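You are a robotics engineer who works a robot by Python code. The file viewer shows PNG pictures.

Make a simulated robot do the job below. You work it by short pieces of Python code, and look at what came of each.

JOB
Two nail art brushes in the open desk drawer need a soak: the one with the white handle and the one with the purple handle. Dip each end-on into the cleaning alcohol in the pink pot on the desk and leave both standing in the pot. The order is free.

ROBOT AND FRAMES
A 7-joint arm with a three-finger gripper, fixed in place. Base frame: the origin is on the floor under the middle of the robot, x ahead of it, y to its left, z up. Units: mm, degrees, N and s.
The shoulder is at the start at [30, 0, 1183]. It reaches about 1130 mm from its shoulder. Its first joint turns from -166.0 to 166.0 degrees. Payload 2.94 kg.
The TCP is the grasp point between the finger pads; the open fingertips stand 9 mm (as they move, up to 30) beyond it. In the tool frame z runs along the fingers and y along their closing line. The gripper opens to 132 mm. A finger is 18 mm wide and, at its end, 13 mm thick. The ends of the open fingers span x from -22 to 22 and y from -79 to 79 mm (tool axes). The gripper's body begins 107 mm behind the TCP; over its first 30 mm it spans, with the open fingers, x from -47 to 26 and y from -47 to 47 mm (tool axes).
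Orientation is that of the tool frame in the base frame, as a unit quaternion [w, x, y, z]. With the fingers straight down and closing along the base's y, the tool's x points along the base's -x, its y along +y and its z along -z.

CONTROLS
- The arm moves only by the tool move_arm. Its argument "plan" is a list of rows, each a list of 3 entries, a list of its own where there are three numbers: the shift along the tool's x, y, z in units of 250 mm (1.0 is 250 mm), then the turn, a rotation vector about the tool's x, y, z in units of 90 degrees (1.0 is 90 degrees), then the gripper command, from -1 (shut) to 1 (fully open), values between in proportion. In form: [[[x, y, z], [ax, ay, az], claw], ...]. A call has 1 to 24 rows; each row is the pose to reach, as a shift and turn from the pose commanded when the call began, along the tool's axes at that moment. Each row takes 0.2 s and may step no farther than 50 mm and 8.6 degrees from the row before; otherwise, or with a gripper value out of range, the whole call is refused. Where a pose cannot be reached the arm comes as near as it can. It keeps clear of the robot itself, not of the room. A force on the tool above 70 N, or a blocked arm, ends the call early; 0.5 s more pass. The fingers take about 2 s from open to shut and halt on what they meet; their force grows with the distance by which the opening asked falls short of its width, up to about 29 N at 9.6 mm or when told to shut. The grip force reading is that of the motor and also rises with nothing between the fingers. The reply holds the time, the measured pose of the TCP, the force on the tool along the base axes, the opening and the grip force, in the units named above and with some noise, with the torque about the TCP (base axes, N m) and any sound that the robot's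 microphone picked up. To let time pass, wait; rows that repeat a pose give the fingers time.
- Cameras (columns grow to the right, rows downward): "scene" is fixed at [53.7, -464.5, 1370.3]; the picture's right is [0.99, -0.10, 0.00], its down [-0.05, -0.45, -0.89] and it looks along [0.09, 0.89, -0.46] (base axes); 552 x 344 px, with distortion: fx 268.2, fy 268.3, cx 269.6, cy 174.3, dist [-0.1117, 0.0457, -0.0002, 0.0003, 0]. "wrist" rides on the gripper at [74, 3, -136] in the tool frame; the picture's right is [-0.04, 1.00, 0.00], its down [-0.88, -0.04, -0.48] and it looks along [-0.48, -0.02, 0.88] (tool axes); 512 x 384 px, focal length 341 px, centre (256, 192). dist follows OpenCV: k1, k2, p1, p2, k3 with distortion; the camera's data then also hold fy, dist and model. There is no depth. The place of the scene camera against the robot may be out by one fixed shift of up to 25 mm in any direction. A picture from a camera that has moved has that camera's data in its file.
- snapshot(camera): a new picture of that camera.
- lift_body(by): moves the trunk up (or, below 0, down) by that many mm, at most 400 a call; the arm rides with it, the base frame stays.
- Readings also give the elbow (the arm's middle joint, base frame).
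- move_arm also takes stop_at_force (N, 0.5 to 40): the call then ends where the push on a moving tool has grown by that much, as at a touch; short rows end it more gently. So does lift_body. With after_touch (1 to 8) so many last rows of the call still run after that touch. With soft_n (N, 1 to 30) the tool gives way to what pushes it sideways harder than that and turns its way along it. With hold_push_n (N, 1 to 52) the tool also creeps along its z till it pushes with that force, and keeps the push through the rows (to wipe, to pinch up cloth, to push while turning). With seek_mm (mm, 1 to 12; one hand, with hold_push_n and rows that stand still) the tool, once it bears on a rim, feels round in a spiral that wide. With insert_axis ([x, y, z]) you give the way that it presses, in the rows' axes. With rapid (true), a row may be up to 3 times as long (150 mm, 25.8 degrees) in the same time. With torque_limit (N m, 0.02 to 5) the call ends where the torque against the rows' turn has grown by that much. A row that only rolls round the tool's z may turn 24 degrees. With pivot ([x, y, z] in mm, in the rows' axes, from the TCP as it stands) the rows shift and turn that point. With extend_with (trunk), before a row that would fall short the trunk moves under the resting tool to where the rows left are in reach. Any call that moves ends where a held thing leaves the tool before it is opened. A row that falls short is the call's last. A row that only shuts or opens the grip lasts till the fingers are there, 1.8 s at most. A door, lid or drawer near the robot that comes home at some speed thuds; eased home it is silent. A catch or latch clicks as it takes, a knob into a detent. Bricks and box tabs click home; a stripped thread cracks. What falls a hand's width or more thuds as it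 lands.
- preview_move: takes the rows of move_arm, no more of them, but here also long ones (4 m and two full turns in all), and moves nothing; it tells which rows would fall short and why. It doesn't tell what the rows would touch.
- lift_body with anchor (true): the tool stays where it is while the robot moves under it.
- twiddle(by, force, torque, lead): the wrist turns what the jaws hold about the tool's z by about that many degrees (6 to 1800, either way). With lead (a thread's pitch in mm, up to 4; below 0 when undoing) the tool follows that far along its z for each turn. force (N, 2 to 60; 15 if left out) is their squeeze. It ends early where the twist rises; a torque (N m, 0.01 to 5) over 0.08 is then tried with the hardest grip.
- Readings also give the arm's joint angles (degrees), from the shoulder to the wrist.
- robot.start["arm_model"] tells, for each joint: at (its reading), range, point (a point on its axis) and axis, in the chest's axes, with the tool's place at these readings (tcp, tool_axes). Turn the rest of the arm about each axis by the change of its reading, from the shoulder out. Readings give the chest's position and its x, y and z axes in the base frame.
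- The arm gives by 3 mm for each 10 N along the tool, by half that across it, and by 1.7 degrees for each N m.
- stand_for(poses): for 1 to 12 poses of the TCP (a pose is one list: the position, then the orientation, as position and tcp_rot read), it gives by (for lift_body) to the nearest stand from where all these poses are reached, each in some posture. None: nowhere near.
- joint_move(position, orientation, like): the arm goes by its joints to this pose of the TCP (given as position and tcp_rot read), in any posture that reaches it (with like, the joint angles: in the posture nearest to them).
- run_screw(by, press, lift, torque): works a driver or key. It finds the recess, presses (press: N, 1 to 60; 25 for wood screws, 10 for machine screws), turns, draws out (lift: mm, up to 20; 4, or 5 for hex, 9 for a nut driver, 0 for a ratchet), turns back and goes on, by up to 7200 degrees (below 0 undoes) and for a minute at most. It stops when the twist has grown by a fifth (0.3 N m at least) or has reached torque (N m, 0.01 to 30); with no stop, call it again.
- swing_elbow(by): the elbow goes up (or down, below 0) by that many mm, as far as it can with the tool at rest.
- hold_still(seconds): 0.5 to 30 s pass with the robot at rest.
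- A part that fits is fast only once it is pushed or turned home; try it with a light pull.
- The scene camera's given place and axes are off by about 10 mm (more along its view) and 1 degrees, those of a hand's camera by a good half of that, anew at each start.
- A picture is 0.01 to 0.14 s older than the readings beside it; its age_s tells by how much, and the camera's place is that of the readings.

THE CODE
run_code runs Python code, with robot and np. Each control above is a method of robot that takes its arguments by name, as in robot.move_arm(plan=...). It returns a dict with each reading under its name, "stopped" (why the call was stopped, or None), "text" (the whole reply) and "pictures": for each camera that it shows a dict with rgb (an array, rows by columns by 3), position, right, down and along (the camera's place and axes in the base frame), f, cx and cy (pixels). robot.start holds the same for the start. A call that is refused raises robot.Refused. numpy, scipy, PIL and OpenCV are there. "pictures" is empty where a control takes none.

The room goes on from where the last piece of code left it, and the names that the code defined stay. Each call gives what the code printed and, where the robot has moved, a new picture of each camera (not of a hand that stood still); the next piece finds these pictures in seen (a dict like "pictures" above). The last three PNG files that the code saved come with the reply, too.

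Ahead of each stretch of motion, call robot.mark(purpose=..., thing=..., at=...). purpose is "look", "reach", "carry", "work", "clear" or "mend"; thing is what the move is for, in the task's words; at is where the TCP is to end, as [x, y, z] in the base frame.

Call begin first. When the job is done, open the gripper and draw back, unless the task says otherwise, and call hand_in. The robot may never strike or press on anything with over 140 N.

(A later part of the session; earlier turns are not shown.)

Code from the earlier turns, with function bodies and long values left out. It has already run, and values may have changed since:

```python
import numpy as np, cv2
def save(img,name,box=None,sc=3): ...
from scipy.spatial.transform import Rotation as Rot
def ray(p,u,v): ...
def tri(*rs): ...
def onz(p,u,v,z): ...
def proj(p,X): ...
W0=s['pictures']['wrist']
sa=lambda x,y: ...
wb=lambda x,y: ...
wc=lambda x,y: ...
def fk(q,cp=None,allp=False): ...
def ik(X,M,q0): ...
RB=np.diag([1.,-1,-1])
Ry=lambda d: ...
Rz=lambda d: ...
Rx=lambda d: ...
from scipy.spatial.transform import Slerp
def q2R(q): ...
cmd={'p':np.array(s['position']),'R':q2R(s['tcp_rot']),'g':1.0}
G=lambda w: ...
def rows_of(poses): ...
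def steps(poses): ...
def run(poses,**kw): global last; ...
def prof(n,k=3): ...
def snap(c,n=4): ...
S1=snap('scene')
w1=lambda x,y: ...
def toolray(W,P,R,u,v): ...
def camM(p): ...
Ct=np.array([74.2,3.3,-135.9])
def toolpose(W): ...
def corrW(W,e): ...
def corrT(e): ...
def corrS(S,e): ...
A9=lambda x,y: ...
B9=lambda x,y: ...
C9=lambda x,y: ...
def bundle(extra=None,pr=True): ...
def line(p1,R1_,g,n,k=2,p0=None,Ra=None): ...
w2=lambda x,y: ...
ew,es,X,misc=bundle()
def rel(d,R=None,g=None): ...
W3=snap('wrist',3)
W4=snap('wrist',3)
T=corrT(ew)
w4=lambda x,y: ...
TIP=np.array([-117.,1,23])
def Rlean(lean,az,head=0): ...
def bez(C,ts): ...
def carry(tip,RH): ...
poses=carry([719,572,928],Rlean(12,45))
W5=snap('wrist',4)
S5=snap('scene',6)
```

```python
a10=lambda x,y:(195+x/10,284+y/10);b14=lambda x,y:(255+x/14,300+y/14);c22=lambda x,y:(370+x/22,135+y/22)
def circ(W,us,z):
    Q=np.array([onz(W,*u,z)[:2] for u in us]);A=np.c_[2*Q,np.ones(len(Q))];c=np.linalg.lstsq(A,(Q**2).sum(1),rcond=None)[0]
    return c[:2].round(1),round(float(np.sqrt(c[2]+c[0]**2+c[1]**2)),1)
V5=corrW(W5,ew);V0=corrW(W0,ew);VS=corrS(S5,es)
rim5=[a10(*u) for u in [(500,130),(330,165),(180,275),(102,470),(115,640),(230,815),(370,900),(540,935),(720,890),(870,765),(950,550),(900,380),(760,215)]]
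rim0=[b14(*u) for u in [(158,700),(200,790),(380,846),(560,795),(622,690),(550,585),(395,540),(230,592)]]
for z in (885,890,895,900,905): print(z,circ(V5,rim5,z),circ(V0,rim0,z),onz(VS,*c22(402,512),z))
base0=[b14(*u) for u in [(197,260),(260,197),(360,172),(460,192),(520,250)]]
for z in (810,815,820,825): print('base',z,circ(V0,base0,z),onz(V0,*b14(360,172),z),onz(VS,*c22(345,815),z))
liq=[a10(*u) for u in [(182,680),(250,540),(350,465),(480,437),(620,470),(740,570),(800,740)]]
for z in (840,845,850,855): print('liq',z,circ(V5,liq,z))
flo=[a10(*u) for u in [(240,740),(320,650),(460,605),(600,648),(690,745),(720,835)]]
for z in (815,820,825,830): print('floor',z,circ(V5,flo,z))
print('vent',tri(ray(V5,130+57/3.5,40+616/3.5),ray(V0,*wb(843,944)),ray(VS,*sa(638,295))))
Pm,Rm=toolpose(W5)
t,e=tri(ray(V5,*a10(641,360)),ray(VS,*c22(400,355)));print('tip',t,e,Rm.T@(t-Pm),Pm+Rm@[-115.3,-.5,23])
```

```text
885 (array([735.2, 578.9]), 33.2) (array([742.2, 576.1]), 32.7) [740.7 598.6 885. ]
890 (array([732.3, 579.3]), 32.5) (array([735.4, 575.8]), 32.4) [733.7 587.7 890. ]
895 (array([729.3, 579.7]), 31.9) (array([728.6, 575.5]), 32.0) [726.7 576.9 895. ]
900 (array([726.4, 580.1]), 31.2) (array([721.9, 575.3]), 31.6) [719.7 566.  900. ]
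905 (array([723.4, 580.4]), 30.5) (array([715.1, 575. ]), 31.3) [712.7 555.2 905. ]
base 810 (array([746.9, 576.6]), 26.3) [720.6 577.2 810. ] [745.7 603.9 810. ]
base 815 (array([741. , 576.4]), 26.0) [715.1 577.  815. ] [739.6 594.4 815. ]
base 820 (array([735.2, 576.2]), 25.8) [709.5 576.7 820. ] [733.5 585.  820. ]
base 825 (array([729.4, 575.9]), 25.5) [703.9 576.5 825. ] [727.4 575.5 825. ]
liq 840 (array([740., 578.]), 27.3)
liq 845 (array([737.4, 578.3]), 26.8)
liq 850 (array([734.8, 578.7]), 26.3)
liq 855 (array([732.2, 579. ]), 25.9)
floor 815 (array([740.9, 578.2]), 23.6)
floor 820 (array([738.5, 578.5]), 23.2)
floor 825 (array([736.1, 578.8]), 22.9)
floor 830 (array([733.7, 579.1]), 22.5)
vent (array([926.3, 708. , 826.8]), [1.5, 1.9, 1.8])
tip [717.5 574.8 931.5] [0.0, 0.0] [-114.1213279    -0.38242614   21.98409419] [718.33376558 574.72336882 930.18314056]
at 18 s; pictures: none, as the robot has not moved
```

```python
TIP=np.array([-115.,-.5,23]);POT=np.array([729.5,579.])
def dip(tip_end,RE,via,n=12):
    t0=cmd['p']+cmd['R']@TIP;ts=prof(n,3)
    Tp=bez([t0,via,tip_end],ts);sl=Slerp([0,1],Rot.from_matrix([cmd['R'],RE]));out=[]
    for tp,t in zip(Tp,ts):
        R=sl(min(1,max(0,(t-.3)/.7))**1.4).as_matrix();out.append((tp-R@TIP,R,-1))
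        u=R[:,0];a=tp+u*(895-tp[2])/u[2]
        print(tp.round(1),'lean',round(np.degrees(np.arccos(u[2]))),'r tip',round(np.linalg.norm(tp[:2]-POT),1),'r rim',round(np.linalg.norm(a[:2]-POT),1))
    return out
poses=dip([POT[0]-10.5,POT[1]-11.5,840],Rlean(30,45),[POT[0]+4,POT[1]+3,897])
print(steps(poses),poses[-1][0]);pv=robot.preview_move(plan=rows_of(poses))['text'];print(pv)
if 'every row' in pv:
    robot.mark(purpose='carry',thing='nail art brush with the white handle',at=[float(v) for v in poses[-1][0].round()])
    r=run(poses)
    W6=snap('wrist',4);S6=snap('scene',6)
    save(W6['rgb'],'a.png',(170,200,340,370),6)
    save(S6['rgb'],'b.png',(330,90,440,190),9)
```

```text
[720.3 574.3 927.4] lean 12 r tip 10.4 r rim 17.0
[721.9 575.2 922.7] lean 12 r tip 8.4 r rim 14.1
[723.9 576.2 915.3] lean 12 r tip 6.3 r rim 10.4
[725.6 576.7 905.2] lean 12 r tip 4.5 r rim 6.6
[726.3 576.6 895. ] lean 13 r tip 4.0 r rim 4.0
[726.2 575.8 884.7] lean 15 r tip 4.6 r rim 1.9
[725.4 574.5 874.6] lean 18 r tip 6.1 r rim 0.5
[724.1 572.9 864.5] lean 21 r tip 8.2 r rim 3.5
[722.3 570.9 854.6] lean 24 r tip 10.8 r rim 7.5
[720.8 569.3 847.3] lean 27 r tip 13.1 r rim 11.4
[719.6 568.1 842.4] lean 29 r tip 14.7 r rim 14.5
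[719.  567.5 840. ] lean 30 r tip 15.6 r rim 16.2
(np.float64(12.5), np.float64(3.49)) [738.14410994 610.76923415 947.31042088]
every row is in reach
t: 21.6
position: [737.3, 609.9, 950.0]
tcp_rot: [0.156, 0.806, 0.112, 0.559]
wrist_force: [-0.7, -0.3, -0.9]
wrist_torque: [-0.01, 0.01, 0.04]
gripper_width: 8.6
grasp_force: 29.3
joint angles: [-54.7, 60.9, 30.7, 32.9, -88.9, 56.9, -83.6]
elbow: [271.0, 342.5, 1243.3]
joints allow a turn about the tool's z of: [270.0, -90.0]
trunk travel left (down, up): [-247.0, 293.0]
chest position: [5.5, 7.5, 1181.4]
chest axes: [[1.0, 0.0, -0.0047], [0.0, 1.0, -0.0062], [0.0047, 0.0062, 1.0]]
at 22 s; pictures: scene, wrist, a.png, b.png
```

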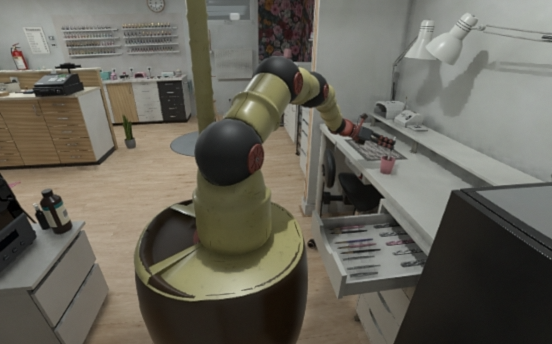

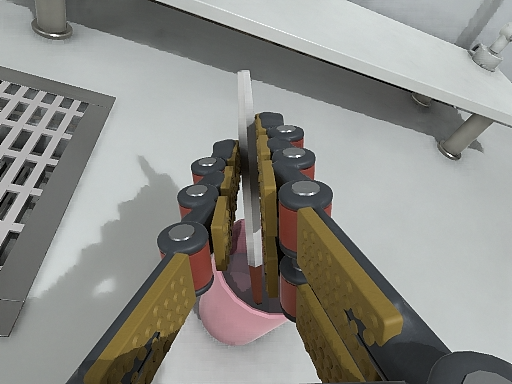

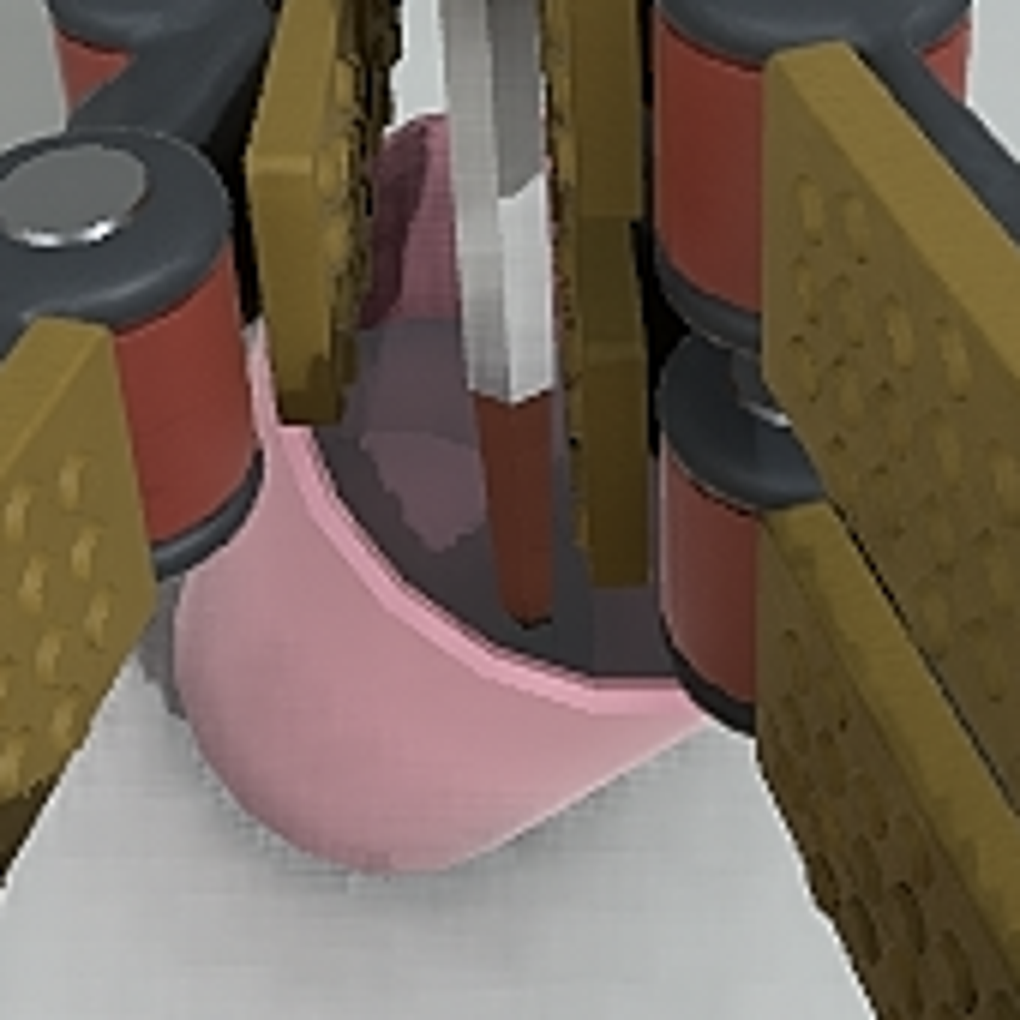

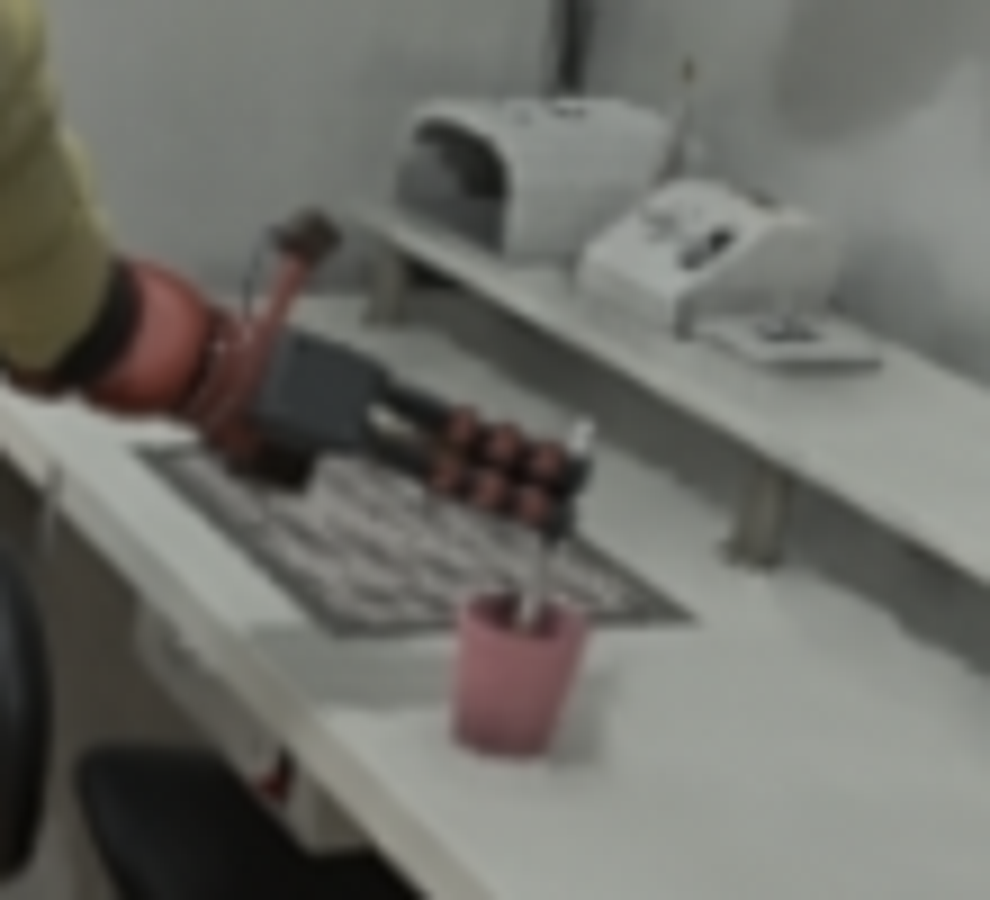

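```python
a6=lambda x,y:(170+x/6,200+y/6)
V6=corrW(W6,ew);Pm,Rm=toolpose(W6);print(Pm,Pm+Rm@TIP,Rm[:,0])
rim6=[a6(*u) for u in [(440,115),(380,140),(247,340),(300,500),(385,600),(485,670),(590,712),(700,715)]]
for z in (890,895,900): print('rim',z,circ(V6,rim6,z))
base6=[a6(*u) for u in [(175,630),(200,730),(250,805),(320,858),(400,874)]]
for z in (820,825,830): print('base',z,circ(V6,base6,z))
for z in (825,830,835,840):
    print('floor',z,[np.linalg.norm(onz(V6,*a6(*u),z)[:2]-POT).round(1) for u in [(370,433),(420,430),(470,445),(590,600),(595,660)]],[np.linalg.norm(onz(V5,*u,z)[:2]-POT).round(1) for u in flo],circ(V6,[a6(*u) for u in [(370,433),(420,430),(470,445),(590,600),(595,660)]],z))
print('vent',tri(ray(V5,130+57/3.5,40+616/3.5),ray(V6,116,97)),tri(ray(V6,10,336),ray(V0,*wb(862,768))))
```

```text
[735.90693408 610.50203848 949.22376764] [716.99799592 567.4493243  841.78464134] [0.35162125 0.35315876 0.86697254]
rim 890 (array([731.6, 579.2]), 32.3)
rim 895 (array([728.6, 581.2]), 31.2)
rim 900 (array([725.6, 583.2]), 30.3)
base 820 (array([733.5, 576.7]), 27.6)
base 825 (array([731.4, 578.1]), 27.0)
base 830 (array([729.2, 579.7]), 26.4)
floor 825 [np.float64(28.4), np.float64(29.7), np.float64(30.1), np.float64(27.4), np.float64(26.0)] [np.float64(26.0), np.float64(28.2), np.float64(29.5), np.float64(28.7), np.float64(26.8), np.float64(24.7)] (array([736. , 575.8]), 22.9)
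floor 830 [np.float64(25.9), np.float64(26.8), np.float64(27.0), np.float64(24.8), np.float64(23.9)] [np.float64(24.6), np.float64(26.0), np.float64(26.7), np.float64(26.1), np.float64(24.6), np.float64(23.3)] (array([733.7, 577.3]), 22.4)
floor 835 [np.float64(23.6), np.float64(24.1), np.float64(24.0), np.float64(22.2), np.float64(22.0)] [np.float64(23.2), np.float64(23.7), np.float64(24.1), np.float64(23.4), np.float64(22.6), np.float64(22.0)] (array([731.6, 578.8]), 21.9)
floor 840 [np.float64(21.5), np.float64(21.5), np.float64(20.9), np.float64(19.7), np.float64(20.4)] [np.float64(22.1), np.float64(21.7), np.float64(21.3), np.float64(20.8), np.float64(20.8), np.float64(21.0)] (array([729.3, 580.4]), 21.4)
vent (array([919.6, 706.9, 833.2]), [0.4, 0.4]) (array([699.2, 709.5, 822.4]), [0.1, 0.1])
at 22 s; pictures: none, as the robot has not moved
```

```python
POT=np.array([730.,580.])
t0=cmd['p']+cmd['R']@TIP
poses=[]
for t in prof(5,2):
    R=Rlean(30+5*t,45);poses.append((t0+t*np.array([.8,.5,-4.5])-R@TIP,R,-1))
robot.mark(purpose='carry',thing='nail art brush with the white handle',at=[float(v) for v in poses[-1][0].round()])
r=run(poses,stop_at_force=2.5)
if not r['stopped']:
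    robot.mark(purpose='clear',thing='nail art brush with the white handle',at=[float(v) for v in cmd['p'].round()])
    r=run([rel([0,0,0],g=G(26))]*2)
W7=snap('wrist',4);S7=snap('scene',6)
save(W7['rgb'],'a.png',(130,30,390,384),3)
save(S7['rgb'],'b.png',(330,90,440,190),9)
```

```text
t: 22.9
position: [743.7, 619.7, 940.4]
tcp_rot: [0.189, 0.814, 0.127, 0.534]
wrist_force: [0.4, 0.3, 0.3]
wrist_torque: [0.03, -0.01, -0.04]
gripper_width: 8.6
grasp_force: 28.7
joint angles: [-54.9, 68.0, 23.4, 29.4, -82.9, 59.0, -93.6]
elbow: [277.4, 349.9, 1221.0]
joints allow a turn about the tool's z of: [270.0, -80.0]
trunk travel left (down, up): [-247.0, 293.0]
chest position: [5.7, 7.8, 1181.4]
chest axes: [[1.0, 0.0, -0.0049], [0.0, 1.0, -0.0065], [0.0049, 0.0065, 1.0]]
t: 24.0
position: [744.0, 619.9, 940.7]
tcp_rot: [0.192, 0.815, 0.123, 0.532]
wrist_force: [0.0, -0.4, 0.6]
mean force: [0.08, -0.09, 0.02]
wrist_torque: [0.02, 0.01, -0.02]
gripper_width: 25.7
grasp_force: 0.0
joint angles: [-54.9, 68.8, 22.6, 28.9, -82.3, 59.5, -94.2]
elbow: [276.5, 352.0, 1215.6]
joints allow a turn about the tool's z of: [270.0, -80.0]
trunk travel left (down, up): [-247.0, 293.0]
chest position: [5.6, 7.8, 1181.4]
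chest axes: [[1.0, 0.0, -0.0048], [0.0, 1.0, -0.0065], [0.0048, 0.0065, 1.0]]
at 24 s; pictures: scene, wrist, a.png, b.png
```

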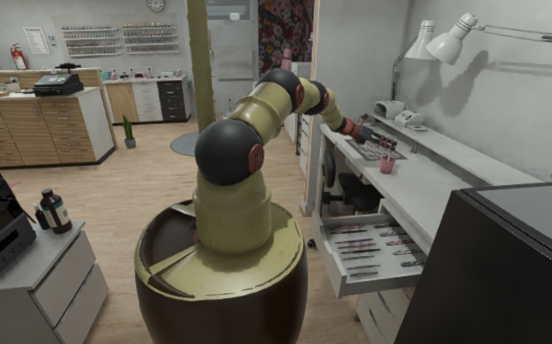

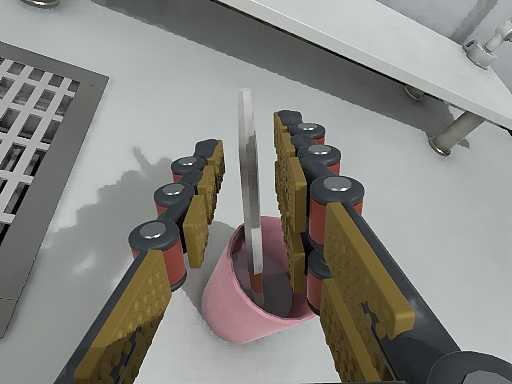

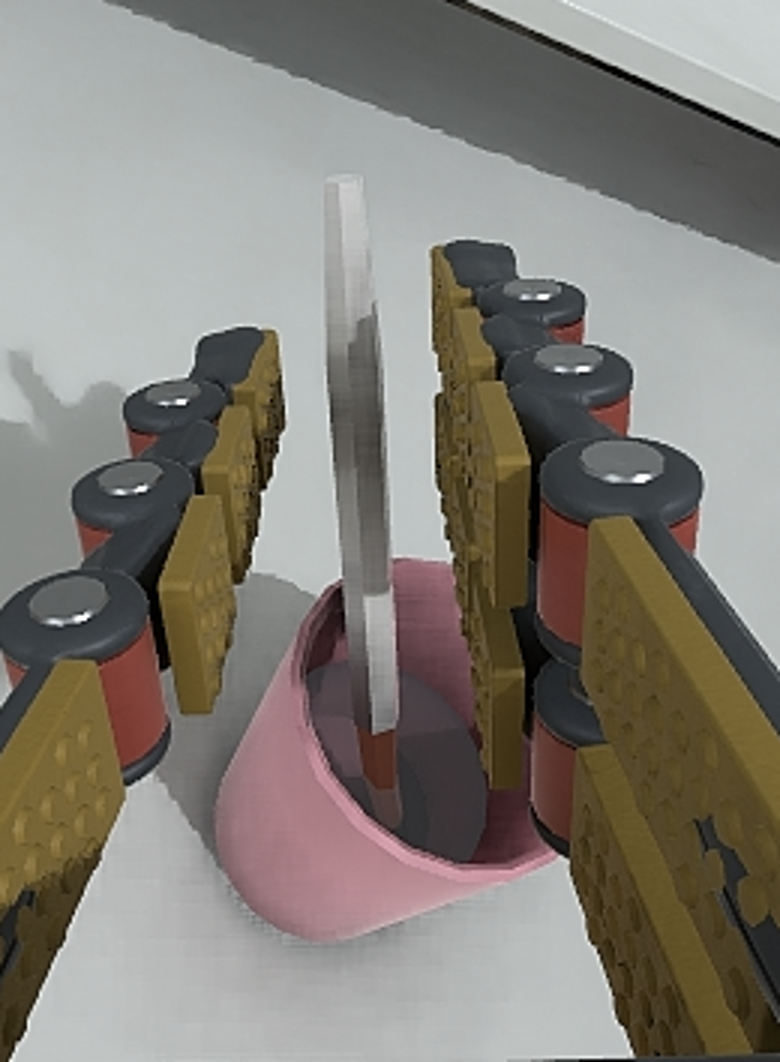

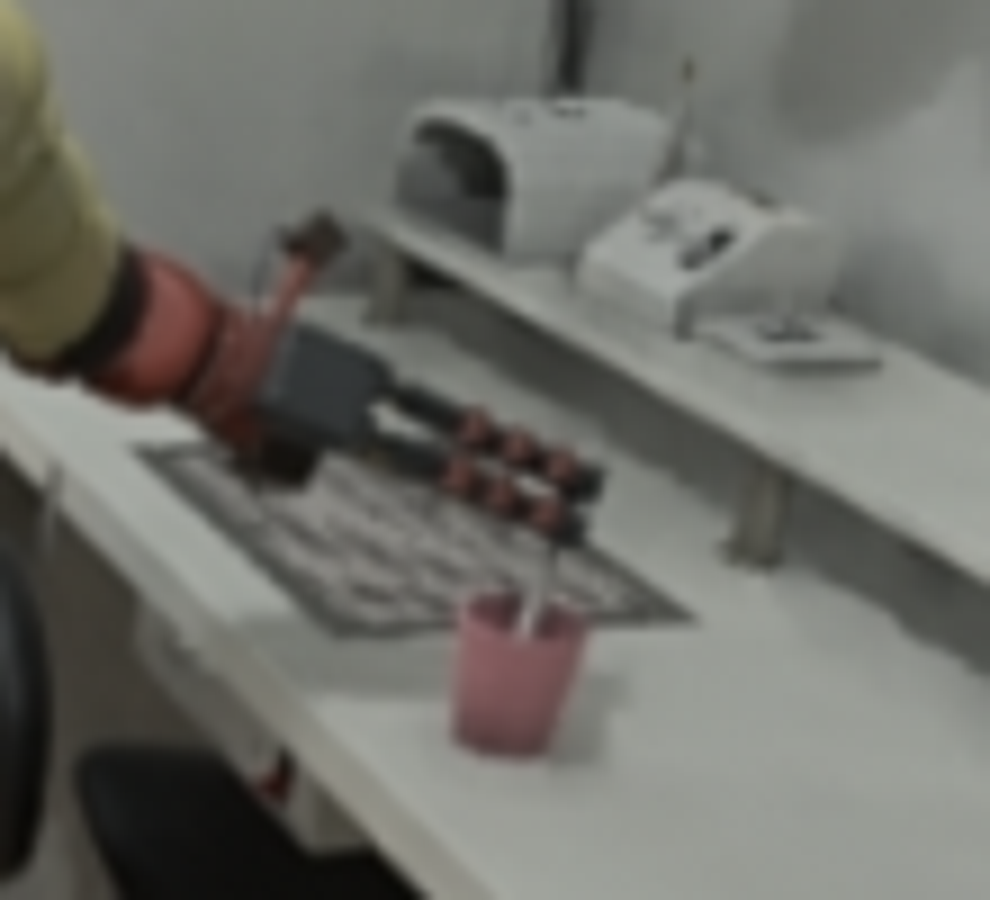

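```python
p0=cmd['p'].copy();pE=np.array([511.5,291.5,728])+[2.3,.7,-1]
RG=Rz(0.2)@RB
P=bez([p0,p0-cmd['R'][:,2]*130,[520,400,1000],pE+[0,0,190],pE],prof(24,3))
tr=np.r_[np.zeros(3),prof(17,3),np.ones(4)];sl=Slerp([0,1],Rot.from_matrix([cmd['R'],RG]))
poses=[(p,sl(min(t,1)).as_matrix(),G(26) if i<7 else G(18)) for i,(p,t) in enumerate(zip(P,tr))]
for p,R,g in poses: print(p.round(),(p+R@[0,0,29]).round(),(p+R@Ct).round(),(cmd['R'].T@(p-p0)).round())
print(steps(poses));pv=robot.preview_move(plan=rows_of(poses))['text'];print(pv)
ok=all((p+R@[0,0,29])[2]>860 or (p[0]<545 and p[1]<350) for p,R,g in poses);print(ok)
if 'every row' in pv and ok:
    robot.mark(purpose='reach',thing='nail art brush with the purple handle',at=[512,291,702])
    r=run(poses)
    W8=snap('wrist',4);S8=snap('scene',6)
    save(W8['rgb'],'a.png',(130,30,370,310),4)
    save(S8['rgb'],'b.png',(300,120,440,300),6)
```

```text
[739. 619. 941.] [766. 614. 930.] [ 645.  671. 1052.] [-0.  0. -7.]
[726. 620. 946.] [753. 614. 935.] [ 632.  671. 1057.] [ -1.   2. -21.]
[707. 616. 952.] [733. 611. 942.] [ 613.  668. 1064.] [ -5.   8. -40.]
[683. 605. 960.] [709. 600. 949.] [ 591.  657. 1074.] [-13.  21. -63.]
[661. 590. 965.] [686. 584. 953.] [ 574.  640. 1083.] [-24.  38. -82.]
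[641. 571. 969.] [666. 565. 955.] [ 562.  620. 1093.] [-37.  56. -98.]
[623. 550. 971.] [646. 545. 955.] [ 556.  597. 1102.] [ -51.   76. -111.]
[607. 528. 971.] [629. 522. 953.] [ 551.  571. 1108.] [ -67.   96. -122.]
[592. 504. 969.] [612. 499. 949.] [ 549.  545. 1112.] [ -83.  116. -131.]
[578. 481. 965.] [597. 476. 944.] [ 548.  518. 1112.] [-102.  135. -138.]
[566. 456. 960.] [583. 452. 936.] [ 548.  490. 1110.] [-121.  155. -142.]
[555. 432. 952.] [570. 428. 927.] [ 550.  461. 1104.] [-141.  173. -145.]
[546. 409. 942.] [558. 405. 916.] [ 553.  433. 1094.] [-163.  189. -146.]
[537. 386. 929.] [548. 383. 902.] [ 558.  406. 1081.] [-187.  204. -145.]
[530. 364. 913.] [538. 362. 885.] [ 563.  380. 1063.] [-211.  216. -142.]
[525. 345. 894.] [530. 343. 865.] [ 570.  355. 1041.] [-237.  225. -136.]
[520. 329. 872.] [524. 328. 843.] [ 578.  334. 1016.] [-263.  230. -129.]
[517. 315. 848.] [519. 315. 819.] [583. 316. 988.] [-289.  231. -121.]
[516. 305. 822.] [516. 305. 793.] [587. 304. 960.] [-315.  229. -112.]
[515. 299. 796.] [515. 299. 767.] [589. 295. 932.] [-340.  223. -102.]
[514. 294. 768.] [514. 294. 739.] [588. 291. 904.] [-364.  215.  -91.]
[514. 293. 748.] [514. 293. 719.] [588. 290. 884.] [-382.  207.  -84.]
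[514. 292. 734.] [514. 292. 705.] [588. 289. 870.] [-394.  202.  -79.]
[514. 292. 727.] [514. 292. 698.] [588. 289. 863.] [-399.  199.  -76.]
(np.float64(27.6), np.float64(5.04))
every row is in reach
True
t: 29.9
position: [515.5, 292.1, 727.7]
tcp_rot: [-0.001, 1.0, 0.002, 0.002]
wrist_force: [0.3, 0.8, -0.7]
wrist_torque: [-0.01, 0.0, 0.02]
gripper_width: 18.1
grasp_force: 0.2
joint angles: [-31.0, 36.2, 43.1, 77.8, 0.2, 22.4, -149.3]
elbow: [334.8, 184.1, 1365.0]
joints allow a turn about the tool's z of: [320.0, -20.0]
trunk travel left (down, up): [-247.0, 293.0]
chest position: [6.1, 4.6, 1181.9]
chest axes: [[1.0, 0.0, -0.0048], [0.0, 1.0, -0.0036], [0.0048, 0.0036, 1.0]]
at 30 s; pictures: scene, wrist, a.png, b.png
```

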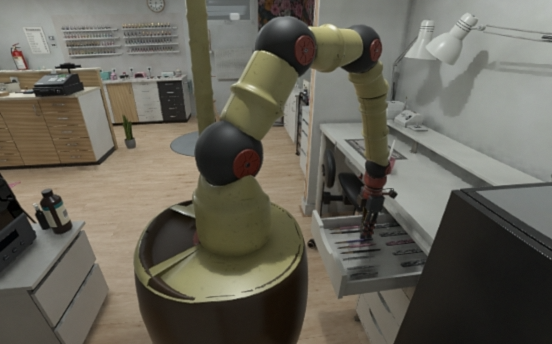

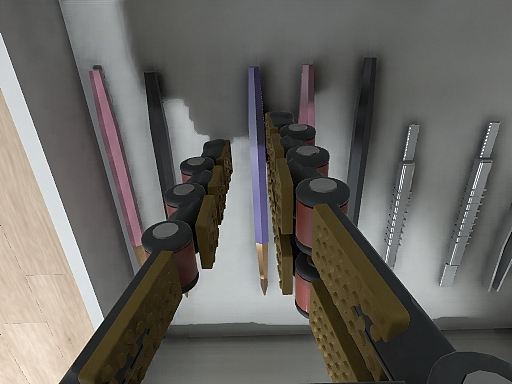

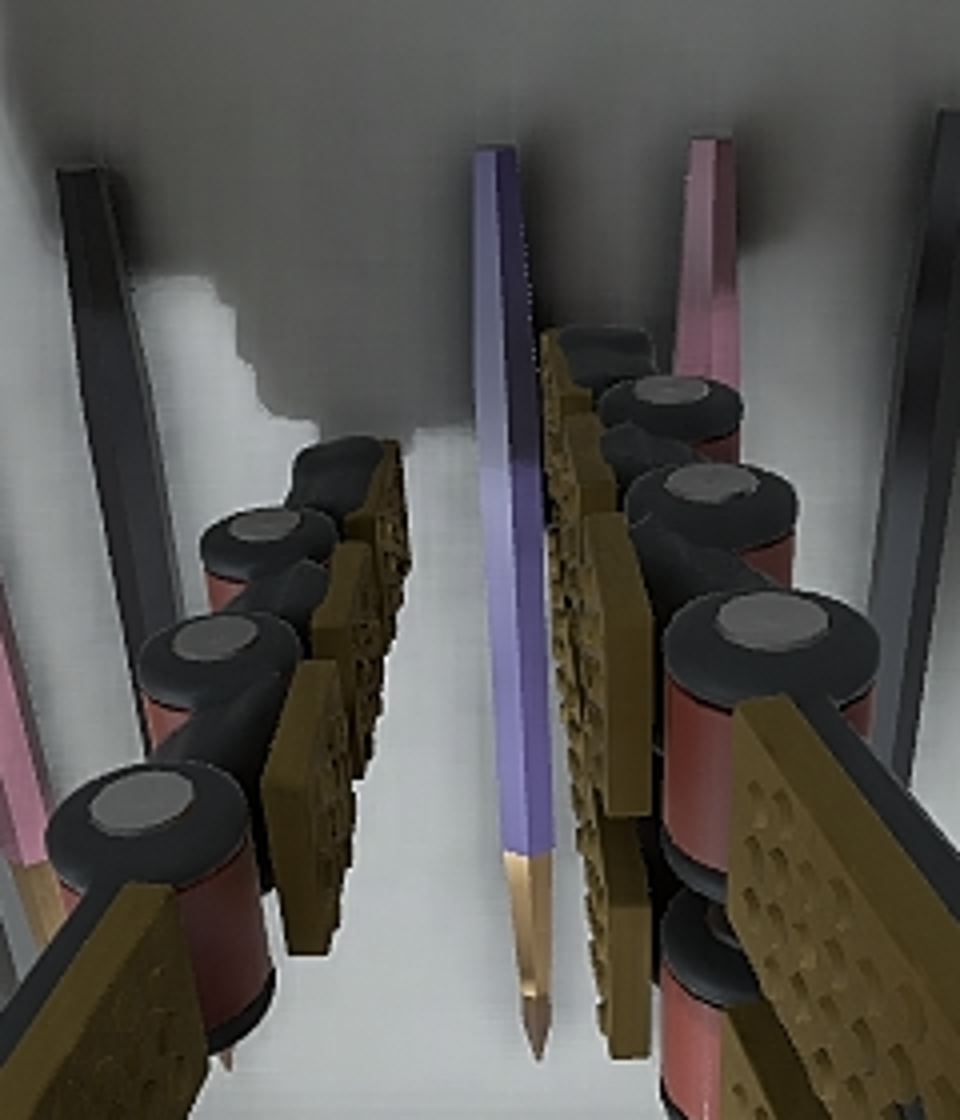

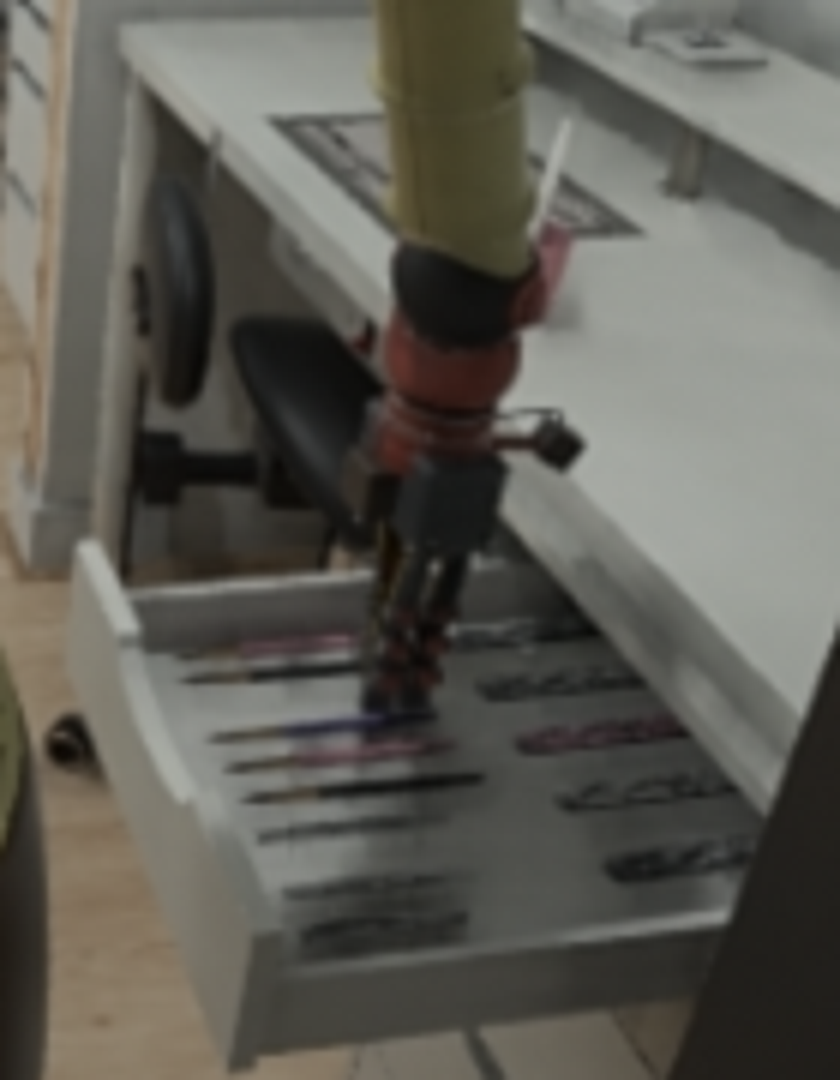

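```python
w8=lambda x,y:(130+x/4,30+y/4)
Q={k:onz(T,*a,48) for k,a in [('end',w8(495,148)),('mid',w8(510,460)),('tip',w8(539,1060)),('pinkL',w8(676,360))]};print(Q)
dy=float(np.clip(Q['mid'][1]-1.2,0,4));dx=float(np.clip(Q['tip'][0]+116,-4,0));print(dx,dy)
poses=[rel([dx*f,dy*f,z]) for f,z in [(.5,4),(1,8.5),(1,13),(1,17),(1,20),(1,22),(1,23.3),(1,24.5),(1,25.7),(1,26.9),(1,27.9)]]
r=run(poses,stop_at_force=3)
W9=snap('wrist',3)
save(W9['rgb'],'a.png',(130,40,370,340),4)
```

```text
{'end': array([40.6,  4.4, 48. ]), 'mid': array([-1.6,  4.3, 48. ]), 'tip': array([-118.2,    3.9,   48. ]), 'pinkL': array([11.8, 27.7, 48. ])}
-2.200000000000003 3.0999999999999996
t: 32.5
position: [512.6, 289.3, 703.6]
tcp_rot: [-0.001, 1.0, 0.002, 0.002]
wrist_force: [0.0, -0.8, 0.2]
wrist_torque: [-0.02, 0.02, -0.02]
gripper_width: 18.1
grasp_force: 0.1
joint angles: [-30.9, 38.7, 43.7, 76.4, 0.2, 20.6, -149.4]
elbow: [346.7, 188.0, 1342.9]
joints allow a turn about the tool's z of: [320.0, -20.0]
trunk travel left (down, up): [-246.0, 294.0]
chest position: [6.2, 4.6, 1181.9]
chest axes: [[1.0, 0.0, -0.0049], [0.0, 1.0, -0.0035], [0.0049, 0.0035, 1.0]]
stopped in row 11: the force on the tool changed by as much as was asked; the commanded pose now lies on the row's line, as far along as the tool got
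at 33 s; pictures: scene, wrist, a.png
```

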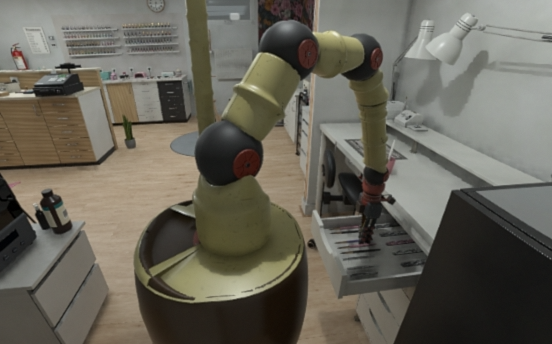

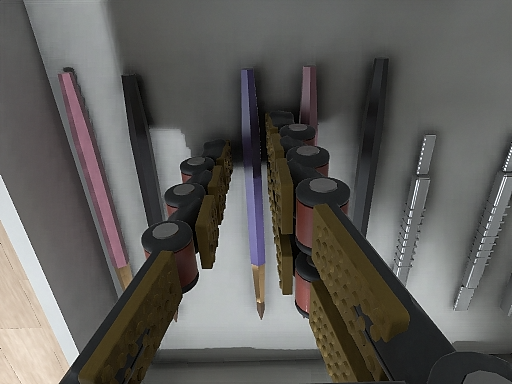

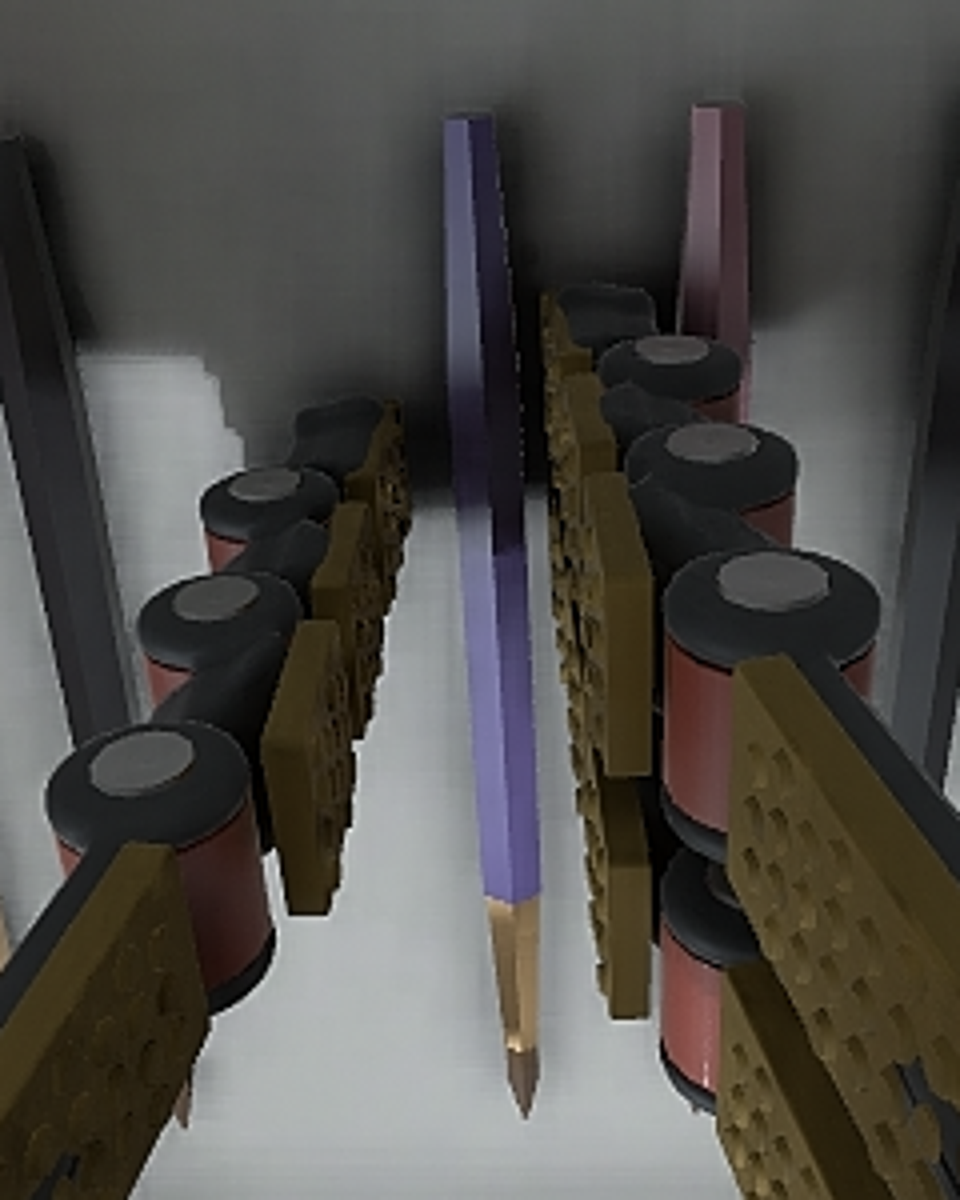

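```python
r=run([rel([0,0,0],g=-1)]*2)
W10=snap('wrist',3)
save(W10['rgb'],'a.png',(130,40,370,340),4)
V7=corrW(W7,ew)
wend,e=tri(ray(V7,130+345/3,30+178/3),ray(corrS(S8,es),300+570/6,120+118/6));print('white end',wend,e)
P7,R7=toolpose(W7)
wa=P7+R7@[-123.5,-.5,23];wb_=P7+R7@[34.5,.3,23];print(wa,wb_)
def segd(a,b,c,d):
    u=np.linspace(0,1,160)[:,None];A=a+u*(b-a);B=c+u*(d-c);D=np.linalg.norm(A[:,None]-B[None],axis=2);i,j=np.unravel_index(D.argmin(),D.shape);return round(D.min(),1),i,j
pol=lambda r_,a,z:np.r_[POT+r_*np.array([np.cos(np.radians(a)),np.sin(np.radians(a))]),z]
for ar in (-60,-75,-90):
    for at in (130,145,160,175):
        a=pol(17,at,833);b=pol(22,ar,893);u=(b-a)/np.linalg.norm(b-a)
        print(ar,at,'lean',np.degrees(np.arccos(u[2])).round(),'az',np.degrees(np.arctan2(u[1],u[0])).round(),segd(a,a+158*u,wa,wb_))
```

```text
t: 33.7
position: [512.0, 291.0, 703.4]
tcp_rot: [0.0, 1.0, 0.002, 0.002]
wrist_force: [-0.1, -1.0, 0.6]
mean force: [-0.17, 0.08, -0.1]
wrist_torque: [-0.01, 0.01, 0.03]
gripper_width: 9.1
grasp_force: 29.2
joint angles: [-31.0, 38.8, 43.6, 76.3, 0.1, 20.8, -149.2]
elbow: [346.7, 188.0, 1342.9]
joints allow a turn about the tool's z of: [320.0, -20.0]
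trunk travel left (down, up): [-246.0, 294.0]
chest position: [6.1, 4.6, 1181.9]
chest axes: [[1.0, 0.0, -0.0048], [0.0, 1.0, -0.0035], [0.0048, 0.0035, 1.0]]
white end [776.2 630.8 964.1] [0.6, 0.6]
[716.18495684 566.25867858 830.33389164] [779.90234152 629.39676011 960.40432467]
-60 130 lean 33.0 az -56.0 (np.float64(1.4), np.int64(30), np.int64(33))
-60 145 lean 32.0 az -49.0 (np.float64(2.9), np.int64(28), np.int64(30))
-60 160 lean 31.0 az -43.0 (np.float64(3.9), np.int64(25), np.int64(27))
-60 175 lean 30.0 az -36.0 (np.float64(4.4), np.int64(21), np.int64(23))
-75 130 lean 32.0 az -64.0 (np.float64(3.3), np.int64(29), np.int64(31))
-75 145 lean 31.0 az -58.0 (np.float64(4.6), np.int64(26), np.int64(28))
-75 160 lean 30.0 az -51.0 (np.float64(5.5), np.int64(23), np.int64(25))
-75 175 lean 28.0 az -45.0 (np.float64(5.7), np.int64(19), np.int64(21))
-90 130 lean 31.0 az -73.0 (np.float64(5.3), np.int64(28), np.int64(30))
-90 145 lean 30.0 az -66.0 (np.float64(6.4), np.int64(25), np.int64(27))
-90 160 lean 28.0 az -60.0 (np.float64(7.1), np.int64(21), np.int64(23))
-90 175 lean 26.0 az -54.0 (np.float64(7.1), np.int64(17), np.int64(19))
at 34 s; pictures: scene, wrist, a.png
```

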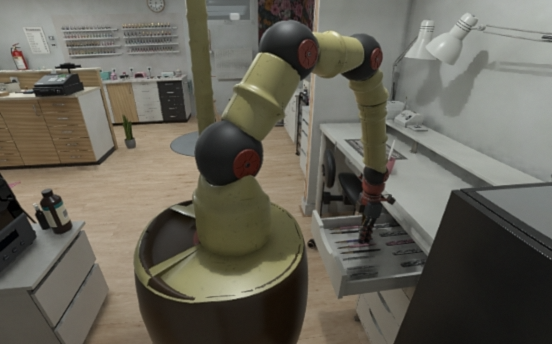

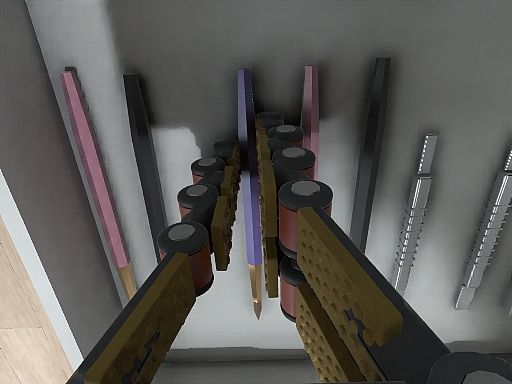

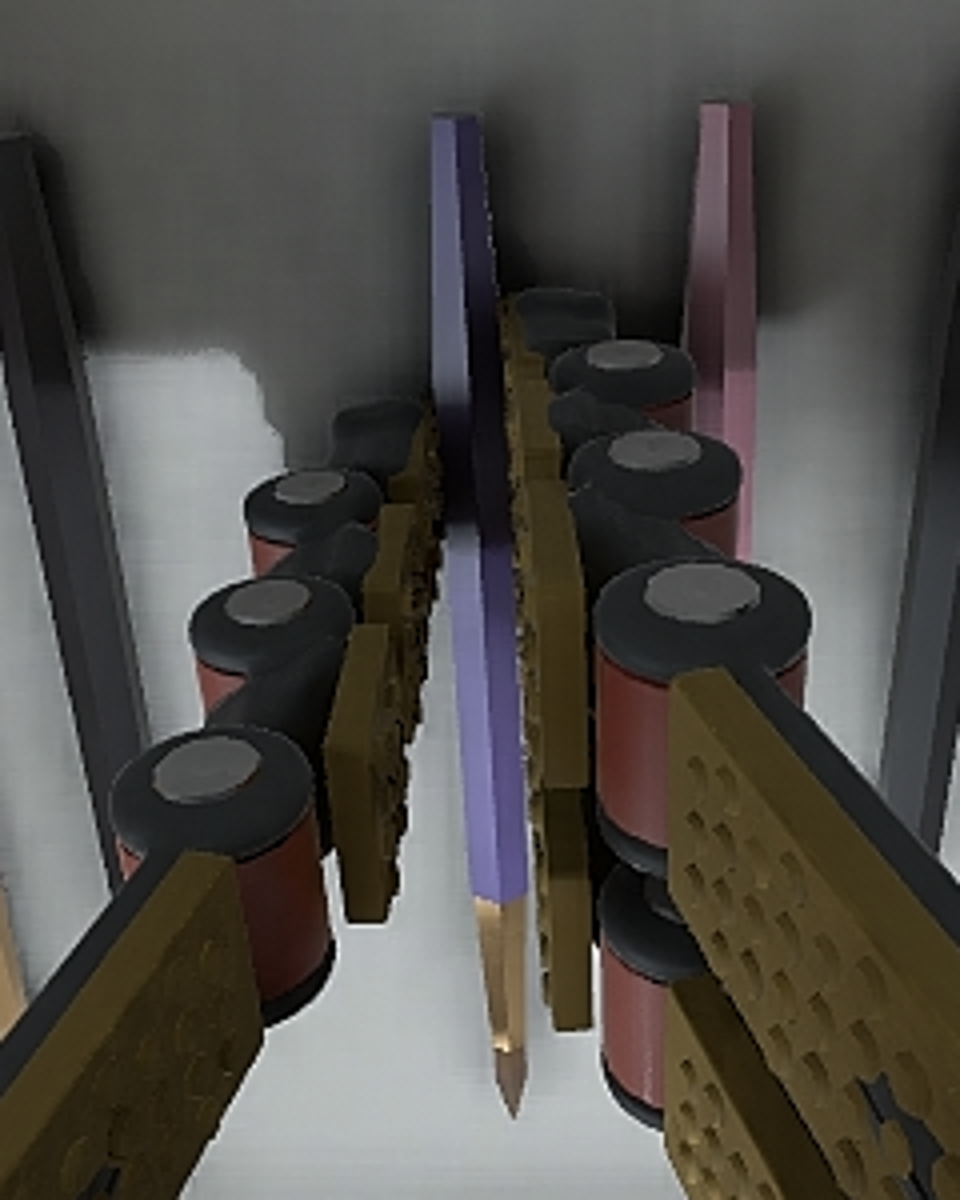

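```python
poses=carry([POT[0]-8,POT[1]-5,925],Rlean(12,-70))
print([ (p+R@TIP).round().tolist() for p,R,g in poses[::2]])
print(steps(poses));pv=robot.preview_move(plan=rows_of(poses))['text'];print(pv)
if 'every row' in pv:
    robot.mark(purpose='carry',thing='nail art brush with the purple handle',at=[712,538,939])
    r=run(poses)
    W11=snap('wrist',4);S11=snap('scene',6)
    save(W11['rgb'],'a.png',(130,180,350,384),5)
    save(S11['rgb'],'b.png',(330,90,440,190),9)
```

```text
[[398.0, 289.0, 686.0], [398.0, 290.0, 714.0], [399.0, 291.0, 764.0], [406.0, 300.0, 811.0], [423.0, 318.0, 846.0], [450.0, 345.0, 874.0], [486.0, 380.0, 898.0], [529.0, 420.0, 918.0], [578.0, 464.0, 933.0], [632.0, 510.0, 941.0], [685.0, 551.0, 937.0], [716.0, 571.0, 928.0]]
(np.float64(27.9), np.float64(5.39))
every row is in reach
t: 35.8
position: [522.2, 302.9, 854.5]
tcp_rot: [-0.007, 0.999, -0.002, 0.053]
wrist_force: [-0.1, -0.5, 0.1]
wrist_torque: [-0.02, 0.02, -0.04]
gripper_width: 0.0
grasp_force: 23.0
joint angles: [-32.8, 21.0, 41.4, 86.8, -6.0, 25.1, -141.6]
elbow: [280.4, 162.0, 1459.9]
joints allow a turn about the tool's z of: [310.0, -30.0]
trunk travel left (down, up): [-246.0, 294.0]
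chest position: [5.8, 4.5, 1181.9]
chest axes: [[1.0, 0.0, -0.0046], [0.0, 1.0, -0.0035], [0.0046, 0.0035, 1.0]]
stopped in row 8: the held thing left the tool; the commanded pose is now the measured one
at 36 s; pictures: scene, wrist, a.png, b.png
```

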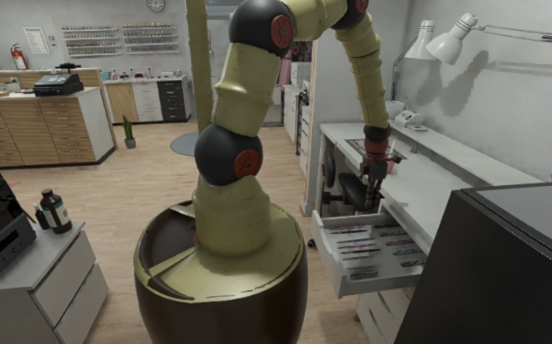

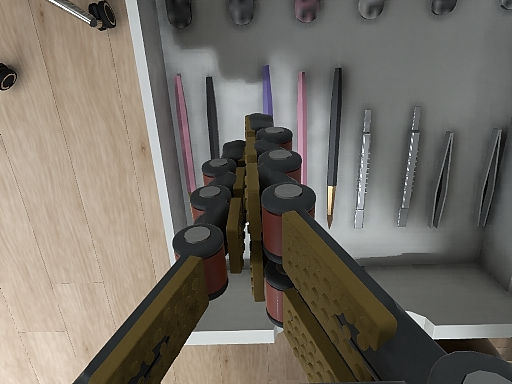

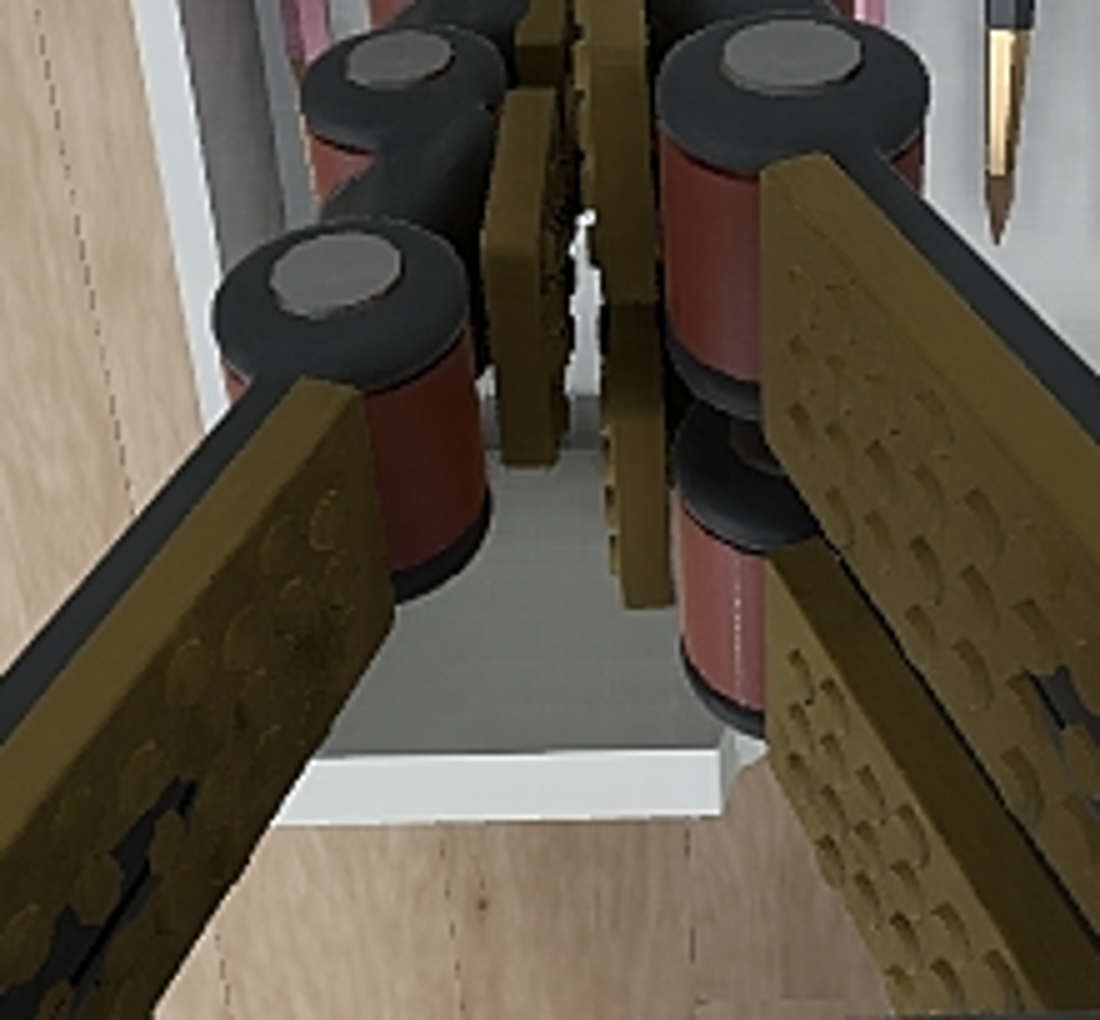

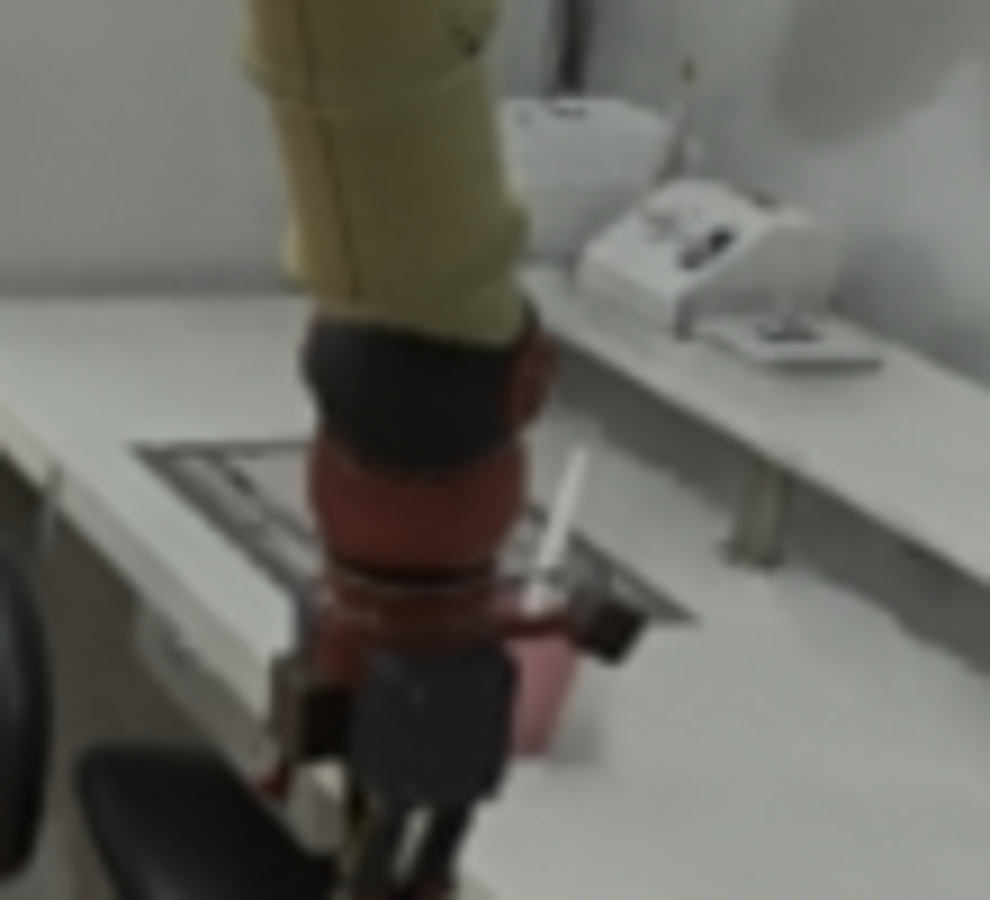

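```python
V11=corrW(W11,ew)
save(W11['rgb'],'a.png',(160,40,360,240),5)
im=np.hstack([S1['rgb'][215:290,320:410],S11['rgb'][215:290,320:410]]);save(im,'b.png',None,8)
im=np.hstack([W4['rgb'][60:200,205:295],W10['rgb'][60:200,205:295]]);save(im,'c.png',None,8)
for k in ['purple end','black end','pink end','black2 end','purple tip']: print(k,(proj(V11,X[k])-[160,40])*5)
print(toolpose(W4)[0],toolpose(W10)[0],toolpose(W3)[0],toolpose(W9)[0])
```

```text
purple end [538.53152584 171.75897431]
black end [244.60160937 189.0786555 ]
pink end [705.12844378 163.93938044]
black2 end [884.93694554 143.21018463]
purple tip [573.66387937 973.24523385]
[512.6213556  315.11365201 702.05974542] [510.42298817 290.46084296 702.98506656] [512.84344423 313.90872119 702.03687615] [510.96197613 291.13712771 704.7713814 ]
at 36 s; pictures: a.png, b.png, c.png
```

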